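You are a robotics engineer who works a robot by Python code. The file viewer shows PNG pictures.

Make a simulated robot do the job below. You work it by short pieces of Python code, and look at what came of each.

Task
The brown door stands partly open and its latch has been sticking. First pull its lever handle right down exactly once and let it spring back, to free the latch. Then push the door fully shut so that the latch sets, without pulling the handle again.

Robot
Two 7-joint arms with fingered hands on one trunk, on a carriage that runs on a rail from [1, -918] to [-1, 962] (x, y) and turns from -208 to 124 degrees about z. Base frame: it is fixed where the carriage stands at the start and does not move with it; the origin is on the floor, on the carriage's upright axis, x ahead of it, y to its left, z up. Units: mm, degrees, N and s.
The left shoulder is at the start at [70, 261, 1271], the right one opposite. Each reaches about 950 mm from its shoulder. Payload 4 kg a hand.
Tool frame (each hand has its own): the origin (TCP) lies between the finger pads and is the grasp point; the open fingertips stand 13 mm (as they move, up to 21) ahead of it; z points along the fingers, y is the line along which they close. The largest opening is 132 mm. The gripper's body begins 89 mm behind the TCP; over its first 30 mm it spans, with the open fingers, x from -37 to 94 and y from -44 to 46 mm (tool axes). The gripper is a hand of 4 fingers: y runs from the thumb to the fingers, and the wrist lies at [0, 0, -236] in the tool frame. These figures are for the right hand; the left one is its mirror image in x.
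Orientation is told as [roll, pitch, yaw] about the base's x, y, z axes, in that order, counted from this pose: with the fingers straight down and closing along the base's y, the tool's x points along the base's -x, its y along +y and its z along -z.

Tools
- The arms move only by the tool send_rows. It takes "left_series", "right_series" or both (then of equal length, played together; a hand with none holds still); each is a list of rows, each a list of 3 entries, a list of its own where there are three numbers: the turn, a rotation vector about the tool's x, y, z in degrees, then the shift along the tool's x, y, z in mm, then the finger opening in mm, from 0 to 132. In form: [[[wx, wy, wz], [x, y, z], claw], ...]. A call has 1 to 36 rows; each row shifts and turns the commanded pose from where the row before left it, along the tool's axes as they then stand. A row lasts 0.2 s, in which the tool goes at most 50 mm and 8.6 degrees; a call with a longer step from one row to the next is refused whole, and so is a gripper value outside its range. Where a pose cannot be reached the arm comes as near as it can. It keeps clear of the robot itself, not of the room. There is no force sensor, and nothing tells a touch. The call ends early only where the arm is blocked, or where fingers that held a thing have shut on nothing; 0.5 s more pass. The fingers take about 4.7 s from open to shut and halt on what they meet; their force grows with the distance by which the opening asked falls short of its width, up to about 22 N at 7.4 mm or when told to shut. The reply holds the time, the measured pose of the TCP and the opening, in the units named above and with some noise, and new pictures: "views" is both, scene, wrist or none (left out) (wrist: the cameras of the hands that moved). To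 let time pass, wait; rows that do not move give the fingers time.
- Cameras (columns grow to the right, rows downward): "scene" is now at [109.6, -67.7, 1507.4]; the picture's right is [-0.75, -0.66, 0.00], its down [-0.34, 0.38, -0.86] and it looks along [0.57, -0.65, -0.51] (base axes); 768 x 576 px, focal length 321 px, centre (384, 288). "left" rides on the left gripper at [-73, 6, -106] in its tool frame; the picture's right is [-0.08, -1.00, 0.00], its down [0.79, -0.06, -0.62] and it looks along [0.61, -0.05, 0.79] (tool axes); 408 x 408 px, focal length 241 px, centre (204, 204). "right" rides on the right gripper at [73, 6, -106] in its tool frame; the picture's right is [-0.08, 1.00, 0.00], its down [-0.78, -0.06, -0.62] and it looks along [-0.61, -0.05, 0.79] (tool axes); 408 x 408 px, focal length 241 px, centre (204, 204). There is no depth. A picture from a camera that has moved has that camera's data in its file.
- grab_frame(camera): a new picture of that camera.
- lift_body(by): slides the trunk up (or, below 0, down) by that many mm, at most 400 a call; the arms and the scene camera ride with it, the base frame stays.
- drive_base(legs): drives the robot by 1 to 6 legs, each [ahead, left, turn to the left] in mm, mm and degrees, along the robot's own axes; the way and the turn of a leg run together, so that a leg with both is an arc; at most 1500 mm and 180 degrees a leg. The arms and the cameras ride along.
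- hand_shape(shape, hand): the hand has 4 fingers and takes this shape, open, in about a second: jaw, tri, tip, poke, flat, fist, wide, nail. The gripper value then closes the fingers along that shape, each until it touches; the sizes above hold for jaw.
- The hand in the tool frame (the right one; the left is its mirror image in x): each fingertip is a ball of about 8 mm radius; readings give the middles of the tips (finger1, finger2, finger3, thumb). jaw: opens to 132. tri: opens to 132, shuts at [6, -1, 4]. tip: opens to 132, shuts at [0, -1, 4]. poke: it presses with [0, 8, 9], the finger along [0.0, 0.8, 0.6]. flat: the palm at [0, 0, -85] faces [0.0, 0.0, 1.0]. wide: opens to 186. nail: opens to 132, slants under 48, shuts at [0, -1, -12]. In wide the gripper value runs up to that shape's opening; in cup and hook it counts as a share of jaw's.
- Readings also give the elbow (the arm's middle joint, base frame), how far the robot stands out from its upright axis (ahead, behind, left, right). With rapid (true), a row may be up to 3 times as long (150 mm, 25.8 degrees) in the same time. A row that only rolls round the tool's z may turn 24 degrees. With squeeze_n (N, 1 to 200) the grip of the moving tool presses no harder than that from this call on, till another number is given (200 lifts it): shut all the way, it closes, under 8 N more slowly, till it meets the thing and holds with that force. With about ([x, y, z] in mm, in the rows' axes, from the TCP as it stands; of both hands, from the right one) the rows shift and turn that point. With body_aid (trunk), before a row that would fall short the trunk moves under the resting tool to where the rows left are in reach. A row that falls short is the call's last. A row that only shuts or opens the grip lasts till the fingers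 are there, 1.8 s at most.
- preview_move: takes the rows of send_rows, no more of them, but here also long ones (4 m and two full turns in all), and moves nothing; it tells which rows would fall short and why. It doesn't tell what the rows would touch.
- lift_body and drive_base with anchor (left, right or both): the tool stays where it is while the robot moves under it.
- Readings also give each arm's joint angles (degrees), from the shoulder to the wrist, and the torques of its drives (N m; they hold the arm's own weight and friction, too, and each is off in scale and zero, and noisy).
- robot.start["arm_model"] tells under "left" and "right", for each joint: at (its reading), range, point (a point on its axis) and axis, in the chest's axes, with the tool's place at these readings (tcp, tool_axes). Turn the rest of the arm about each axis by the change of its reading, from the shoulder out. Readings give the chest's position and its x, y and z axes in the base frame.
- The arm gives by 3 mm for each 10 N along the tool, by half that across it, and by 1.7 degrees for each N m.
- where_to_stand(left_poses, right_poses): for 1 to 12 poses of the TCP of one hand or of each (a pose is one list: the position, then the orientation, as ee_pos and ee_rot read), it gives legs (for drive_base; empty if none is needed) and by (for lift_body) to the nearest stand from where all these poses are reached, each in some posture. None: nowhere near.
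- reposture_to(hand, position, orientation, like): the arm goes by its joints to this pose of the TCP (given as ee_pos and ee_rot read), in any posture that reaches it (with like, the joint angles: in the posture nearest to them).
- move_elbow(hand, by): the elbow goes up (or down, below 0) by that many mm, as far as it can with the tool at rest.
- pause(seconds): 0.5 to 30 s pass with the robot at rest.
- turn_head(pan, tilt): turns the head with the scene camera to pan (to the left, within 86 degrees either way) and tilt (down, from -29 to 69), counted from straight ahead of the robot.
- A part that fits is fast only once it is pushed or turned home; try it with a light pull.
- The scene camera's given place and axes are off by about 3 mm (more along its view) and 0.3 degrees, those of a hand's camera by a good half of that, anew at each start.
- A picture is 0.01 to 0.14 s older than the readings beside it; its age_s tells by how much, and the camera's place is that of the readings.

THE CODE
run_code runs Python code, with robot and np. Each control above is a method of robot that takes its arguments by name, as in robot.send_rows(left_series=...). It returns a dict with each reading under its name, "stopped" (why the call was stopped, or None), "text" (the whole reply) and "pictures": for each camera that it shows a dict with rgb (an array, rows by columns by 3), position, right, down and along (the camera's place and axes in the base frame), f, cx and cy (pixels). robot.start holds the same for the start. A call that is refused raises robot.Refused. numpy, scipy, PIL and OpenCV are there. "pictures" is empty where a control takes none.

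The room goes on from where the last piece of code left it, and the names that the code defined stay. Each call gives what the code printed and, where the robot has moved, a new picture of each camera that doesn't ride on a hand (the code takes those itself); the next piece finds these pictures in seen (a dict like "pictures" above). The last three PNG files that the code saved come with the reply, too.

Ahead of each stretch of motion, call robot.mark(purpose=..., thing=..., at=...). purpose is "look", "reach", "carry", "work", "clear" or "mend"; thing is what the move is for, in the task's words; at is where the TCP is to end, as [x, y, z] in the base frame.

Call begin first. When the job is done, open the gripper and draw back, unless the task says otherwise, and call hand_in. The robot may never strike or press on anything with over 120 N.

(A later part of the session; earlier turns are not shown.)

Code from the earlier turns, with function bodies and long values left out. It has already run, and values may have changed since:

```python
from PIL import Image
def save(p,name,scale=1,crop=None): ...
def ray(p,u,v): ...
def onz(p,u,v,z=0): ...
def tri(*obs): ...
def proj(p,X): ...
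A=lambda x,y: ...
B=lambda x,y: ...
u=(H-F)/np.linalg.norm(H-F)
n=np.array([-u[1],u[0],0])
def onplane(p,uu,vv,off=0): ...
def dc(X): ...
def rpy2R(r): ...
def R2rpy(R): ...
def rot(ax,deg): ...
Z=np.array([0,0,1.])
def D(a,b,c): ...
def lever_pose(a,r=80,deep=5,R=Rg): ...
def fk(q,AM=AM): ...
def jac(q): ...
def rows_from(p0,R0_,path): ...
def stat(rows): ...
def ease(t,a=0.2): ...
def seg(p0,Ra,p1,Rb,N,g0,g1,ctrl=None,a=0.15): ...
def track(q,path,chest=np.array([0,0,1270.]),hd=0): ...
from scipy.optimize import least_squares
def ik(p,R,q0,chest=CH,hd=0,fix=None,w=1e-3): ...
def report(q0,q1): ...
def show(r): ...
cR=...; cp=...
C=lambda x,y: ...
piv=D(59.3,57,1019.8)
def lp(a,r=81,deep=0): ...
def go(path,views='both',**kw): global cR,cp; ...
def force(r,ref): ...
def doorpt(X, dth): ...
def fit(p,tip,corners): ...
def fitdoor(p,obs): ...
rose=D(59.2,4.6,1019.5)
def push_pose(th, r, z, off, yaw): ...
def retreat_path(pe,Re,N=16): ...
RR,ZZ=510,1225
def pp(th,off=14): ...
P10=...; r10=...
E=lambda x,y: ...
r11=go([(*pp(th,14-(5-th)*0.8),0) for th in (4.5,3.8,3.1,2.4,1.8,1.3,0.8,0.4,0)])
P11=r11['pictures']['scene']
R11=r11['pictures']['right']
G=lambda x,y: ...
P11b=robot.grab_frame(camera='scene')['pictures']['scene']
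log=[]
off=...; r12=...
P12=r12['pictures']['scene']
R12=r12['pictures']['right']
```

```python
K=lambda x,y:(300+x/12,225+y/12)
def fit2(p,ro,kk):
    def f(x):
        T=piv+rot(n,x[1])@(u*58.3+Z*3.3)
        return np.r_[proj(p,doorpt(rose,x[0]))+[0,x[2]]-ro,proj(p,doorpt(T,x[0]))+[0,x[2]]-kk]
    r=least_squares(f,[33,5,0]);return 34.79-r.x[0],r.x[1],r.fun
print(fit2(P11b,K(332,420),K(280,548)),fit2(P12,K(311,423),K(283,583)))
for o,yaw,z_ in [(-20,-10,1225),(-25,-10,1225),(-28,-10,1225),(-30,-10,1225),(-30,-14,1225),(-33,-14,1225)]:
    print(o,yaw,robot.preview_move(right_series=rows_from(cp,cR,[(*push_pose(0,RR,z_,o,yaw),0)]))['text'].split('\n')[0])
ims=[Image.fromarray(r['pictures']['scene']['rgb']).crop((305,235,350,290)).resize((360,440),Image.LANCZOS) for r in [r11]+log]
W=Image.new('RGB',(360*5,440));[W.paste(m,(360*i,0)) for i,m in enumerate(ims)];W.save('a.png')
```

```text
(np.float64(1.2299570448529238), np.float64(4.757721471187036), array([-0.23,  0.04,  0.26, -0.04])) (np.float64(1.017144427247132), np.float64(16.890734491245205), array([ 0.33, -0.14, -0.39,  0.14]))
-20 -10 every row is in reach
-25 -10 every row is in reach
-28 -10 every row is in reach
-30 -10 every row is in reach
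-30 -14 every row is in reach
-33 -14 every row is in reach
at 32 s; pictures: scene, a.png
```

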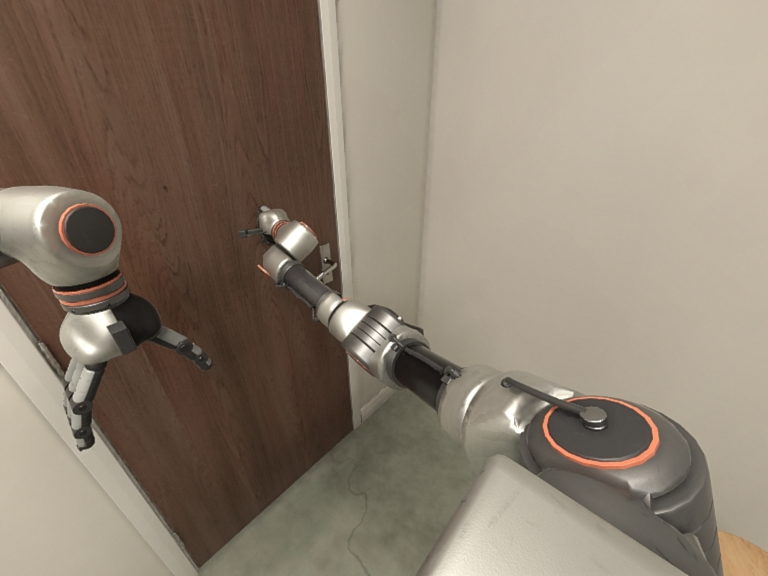

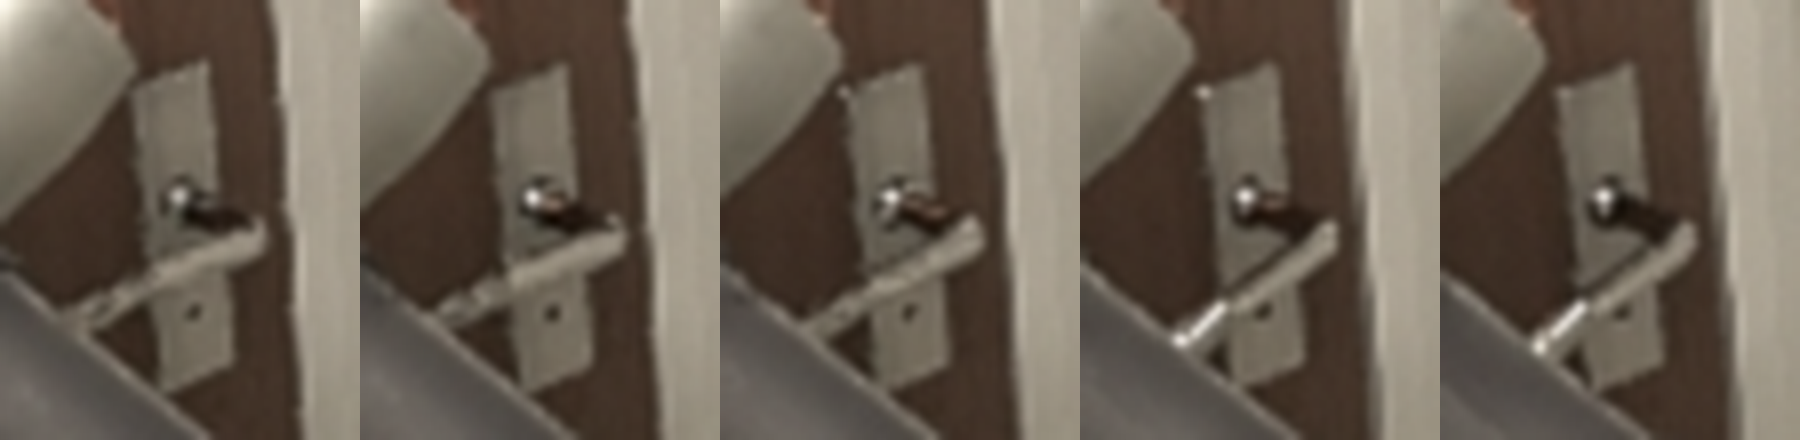

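```python
log2=[];prev=16.4
for k in range(4):
    r13=go([(*pp(0,off-2.5),0),(*pp(0,off-5),0)]);off-=5
    f=force(r13,r10);lag=cp[0]-r13['right_ee_pos'][0];log2.append(r13)
    print('== off',off,'x',r13['right_ee_pos'][0],'lag',lag,'F',f)
    if r13['stopped'] or lag>22 or f[2]>76 or lag<prev-1: break
    prev=lag
def strip(rs,name='a.png'):
    ims=[Image.fromarray(r['pictures']['scene']['rgb']).crop((305,235,350,290)).resize((360,440),Image.LANCZOS) for r in rs]
    W=Image.new('RGB',(360*len(ims),440));[W.paste(m,(360*i,0)) for i,m in enumerate(ims)];W.save(name)
strip([r12]+log2);save(r13['pictures']['right'],'r1.png',2)
```

```text
2 rows, max turn 0.0 max step 2.5
stopped None
clock 33.3
right_ee_pos [946.7, -496.7, 1223.1]
right_ee_rot [88.8, 0.0, -99.6]
right_grip_width 0.0
right_fingertips [[23.1, -40.2, -97.3], [0.5, -8.2, -9.5], [-23.1, -39.6, -101.1], [0.3, -19.2, -12.1]]
right_joint angles [65.4, 20.4, -24.6, 39.8, -2.7, -15.2, 33.1]
right_joint torques [29.2, -10.78, -4.3, 8.62, 0.14, 3.39, 0.47]
right_elbow [402.6, -378.5, 1151.6]
chest position [-10.8, -2.0, 1271.2]
pos err (tool) [ -5.03  -1.9  -18.71] rot err [ 1.2  0.4 -0. ]
== off -15 x 946.7 lag 19.299999999999955 F [15.98  5.22 73.48]
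2 rows, max turn 0.0 max step 2.5
stopped stopped in row 2 (right hand): the arm was blocked; the commanded pose is now the measured one
clock 34.4
right_ee_pos [955.5, -492.6, 1221.3]
right_ee_rot [88.3, -0.4, -99.3]
right_grip_width 0.0
right_fingertips [[23.1, -40.2, -97.3], [-0.8, -6.7, -10.4], [-23.1, -39.6, -101.1], [-0.3, -15.6, -11.5]]
right_joint angles [66.3, 20.4, -25.6, 38.3, -1.5, -14.7, 32.6]
right_joint torques [23.27, -0.43, -1.23, 4.2, -0.19, 1.12, 0.32]
right_elbow [405.8, -377.5, 1151.5]
chest position [-6.9, 0.3, 1270.6]
pos err (tool) [ -0.33  -3.7  -15.68] rot err [ 1.7   0.69 -0.41]
== off -20 x 955.5 lag 15.5 F [ 4.75  0.01 52.  ]
at 34 s; pictures: scene, a.png, r1.png
```

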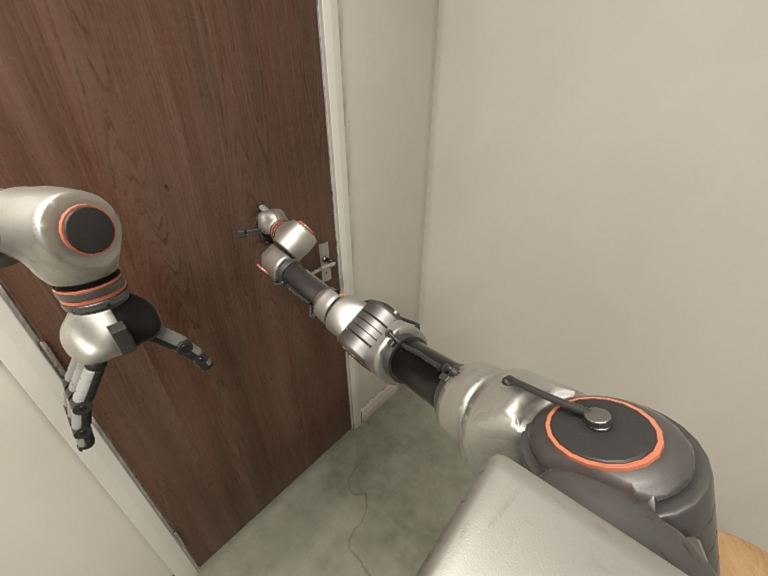

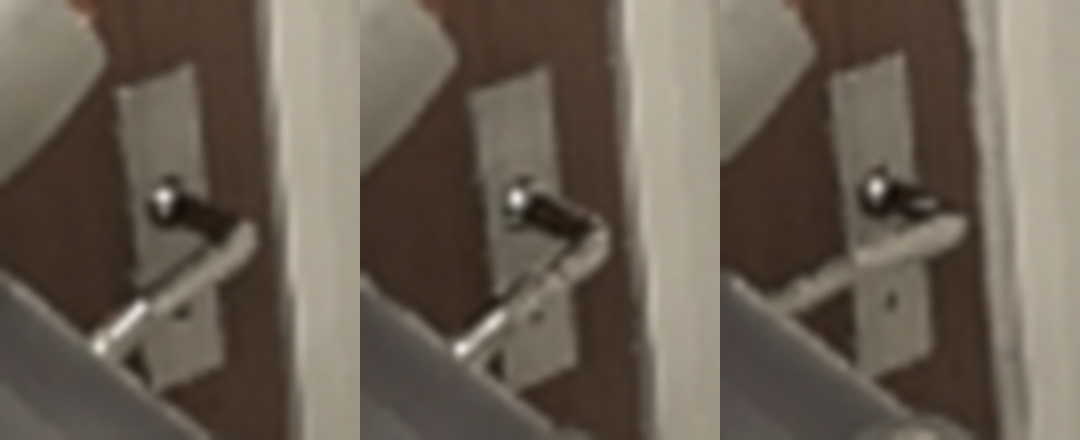

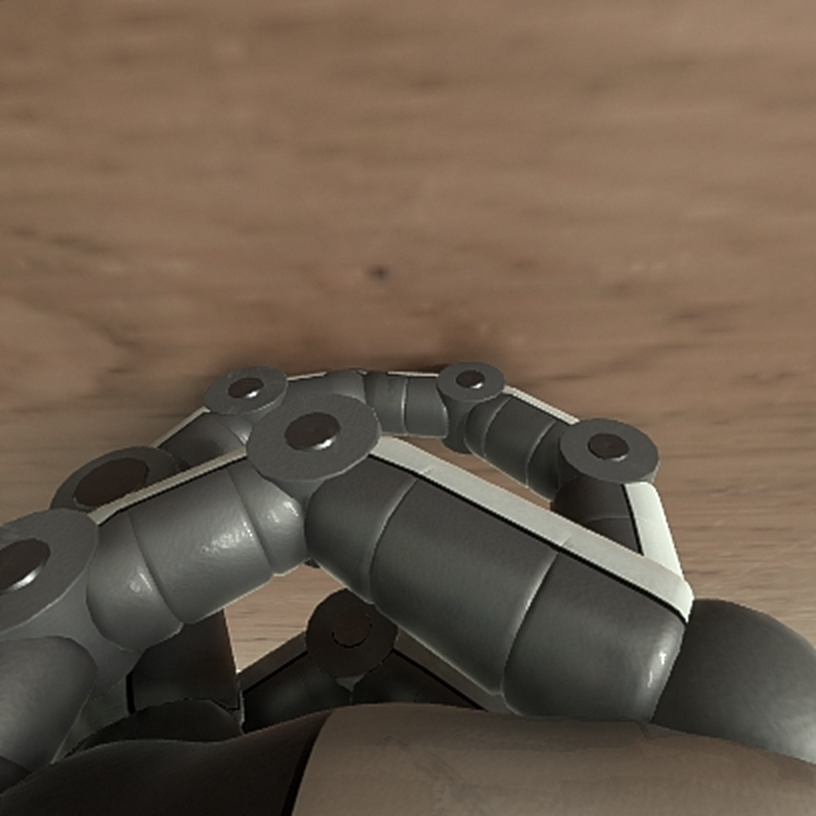

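```python
cp=np.array(r13['right_ee_pos']);cR=rpy2R(r13['right_ee_rot'])
pe=cp+np.array([-170,35,0.])
robot.mark(purpose='clear',thing='brown door',at=[float(x) for x in pe])
r14=go(seg(cp,cR,pe,cR,8,0,0,a=0.35),views=None)
if not r14['stopped']:
    r15=robot.hand_shape(shape='jaw',hand='right');show(r15)
rs=robot.grab_frame(camera='scene');P15=rs['pictures']['scene']
R15=robot.grab_frame(camera='right')['pictures']['right']
strip([r11,r13,rs]);save(R15,'r1.png',2);save(P15,'b.png',8,(290,370,410,470))
```

```text
8 rows, max turn 1.8962781570674566e-14 max step 33.37799030328809
stopped None
clock 36.6
right_ee_pos [796.0, -458.9, 1216.6]
right_ee_rot [88.5, -0.2, -99.7]
right_grip_width 0.0
right_fingertips [[23.1, -40.2, -97.3], [0.7, -5.6, -9.6], [-23.1, -39.6, -101.1], [-0.3, -15.2, -10.3]]
right_joint angles [36.7, 33.0, -17.8, 95.6, -4.5, -42.8, 40.0]
right_joint torques [17.05, 9.83, 3.87, 4.29, -0.91, 0.76, 0.3]
right_elbow [287.2, -457.7, 1032.3]
chest position [0.1, 0.1, 1271.2]
pos err (tool) [ 0.45 -4.38 10.71] rot err [-0.2  -0.39  0.21]
stopped None
clock 37.5
right_ee_pos [795.9, -458.7, 1216.8]
right_ee_rot [88.6, -0.2, -99.7]
right_grip_width 131.3
right_fingertips [[23.1, 55.9, 10.6], [-0.4, 67.4, 9.4], [-22.4, 56.2, 10.5], [0.4, -77.6, 2.8]]
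right_joint angles [36.8, 33.0, -17.8, 95.6, -4.5, -42.8, 40.0]
right_joint torques [16.41, 10.48, 4.07, 4.2, -0.98, 0.86, 0.36]
right_elbow [287.2, -457.7, 1032.3]
chest position [-0.1, 0.2, 1271.2]
at 38 s; pictures: scene, a.png, r1.png, b.png
```

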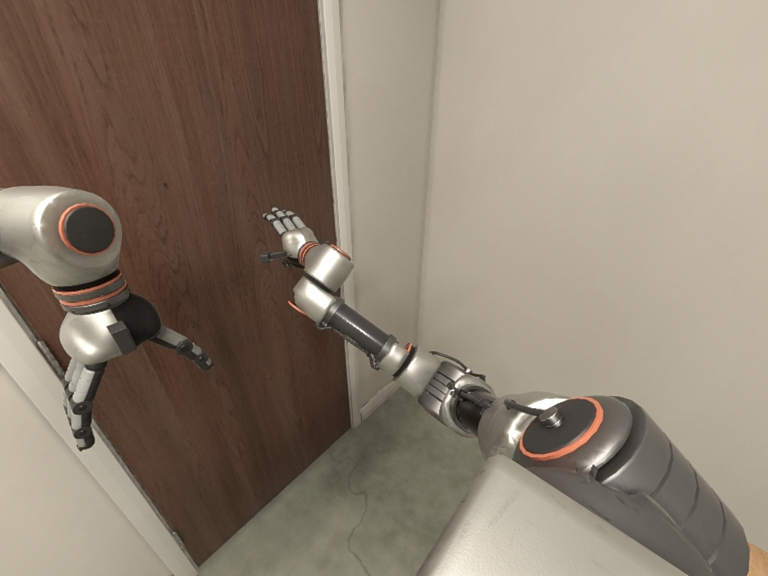

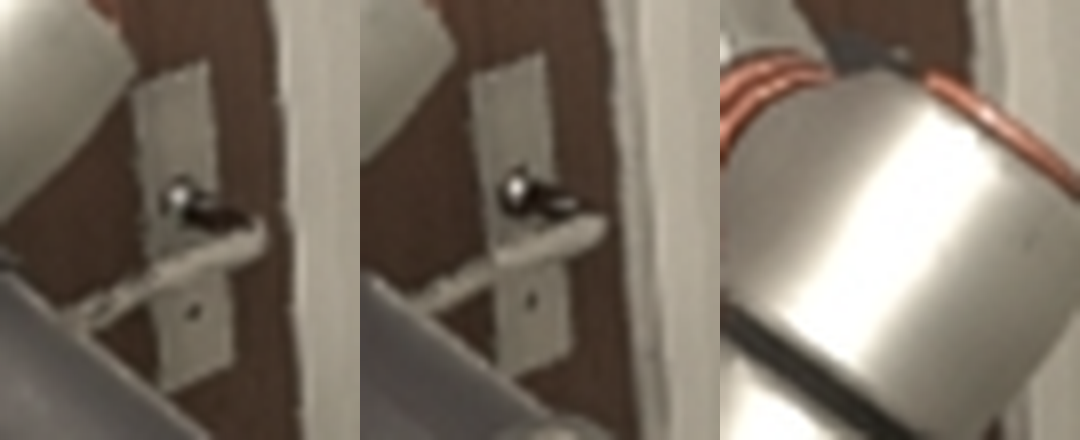

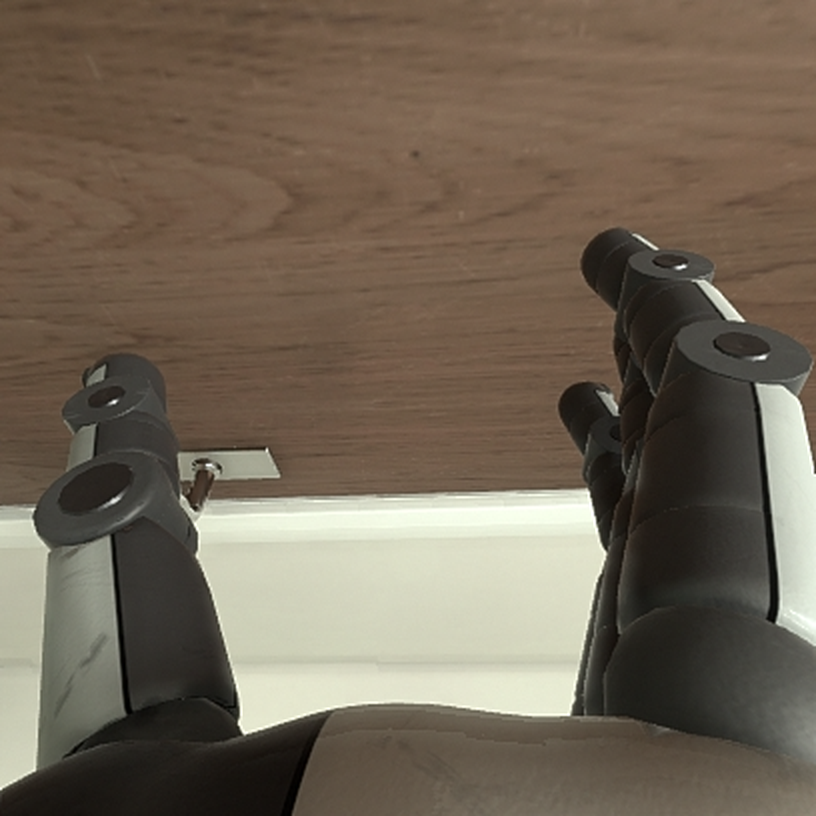

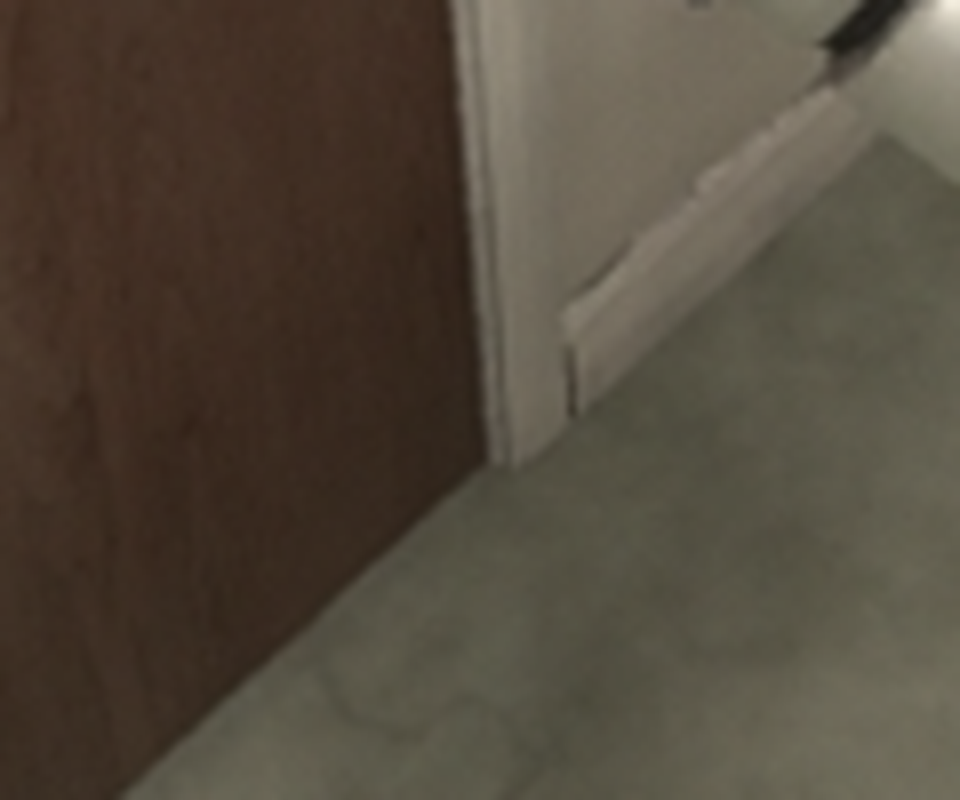

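```python
print('foot',34.79-fitdoor(P15,[(D(0,0,14),G(489,459))])[0],onz(P15,*G(489,459),10),onz(P15,*G(120,797),10),onz(P15,198.5,566.5,10))
print('hand cam',34.79-fitdoor(R15,[(rose,(103.5,233))])[0])
print('pressed',fit2(r13['pictures']['scene'],(305+160/8,235+190/8),(305+110/8,235+277/8)))
```

```text
foot [-0.12] [ 954.95 -765.73   10.  ] [ 954.39 -468.03   10.  ] [955.55  13.8   10.  ]
hand cam [-0.23]
pressed (np.float64(-0.6179171280388402), np.float64(5.109928401838981), array([-1.37,  0.23,  1.58, -0.23]))
at 38 s; pictures: none, as the robot has not moved
```

Request:
hand_in()

```text
Handed in.
```

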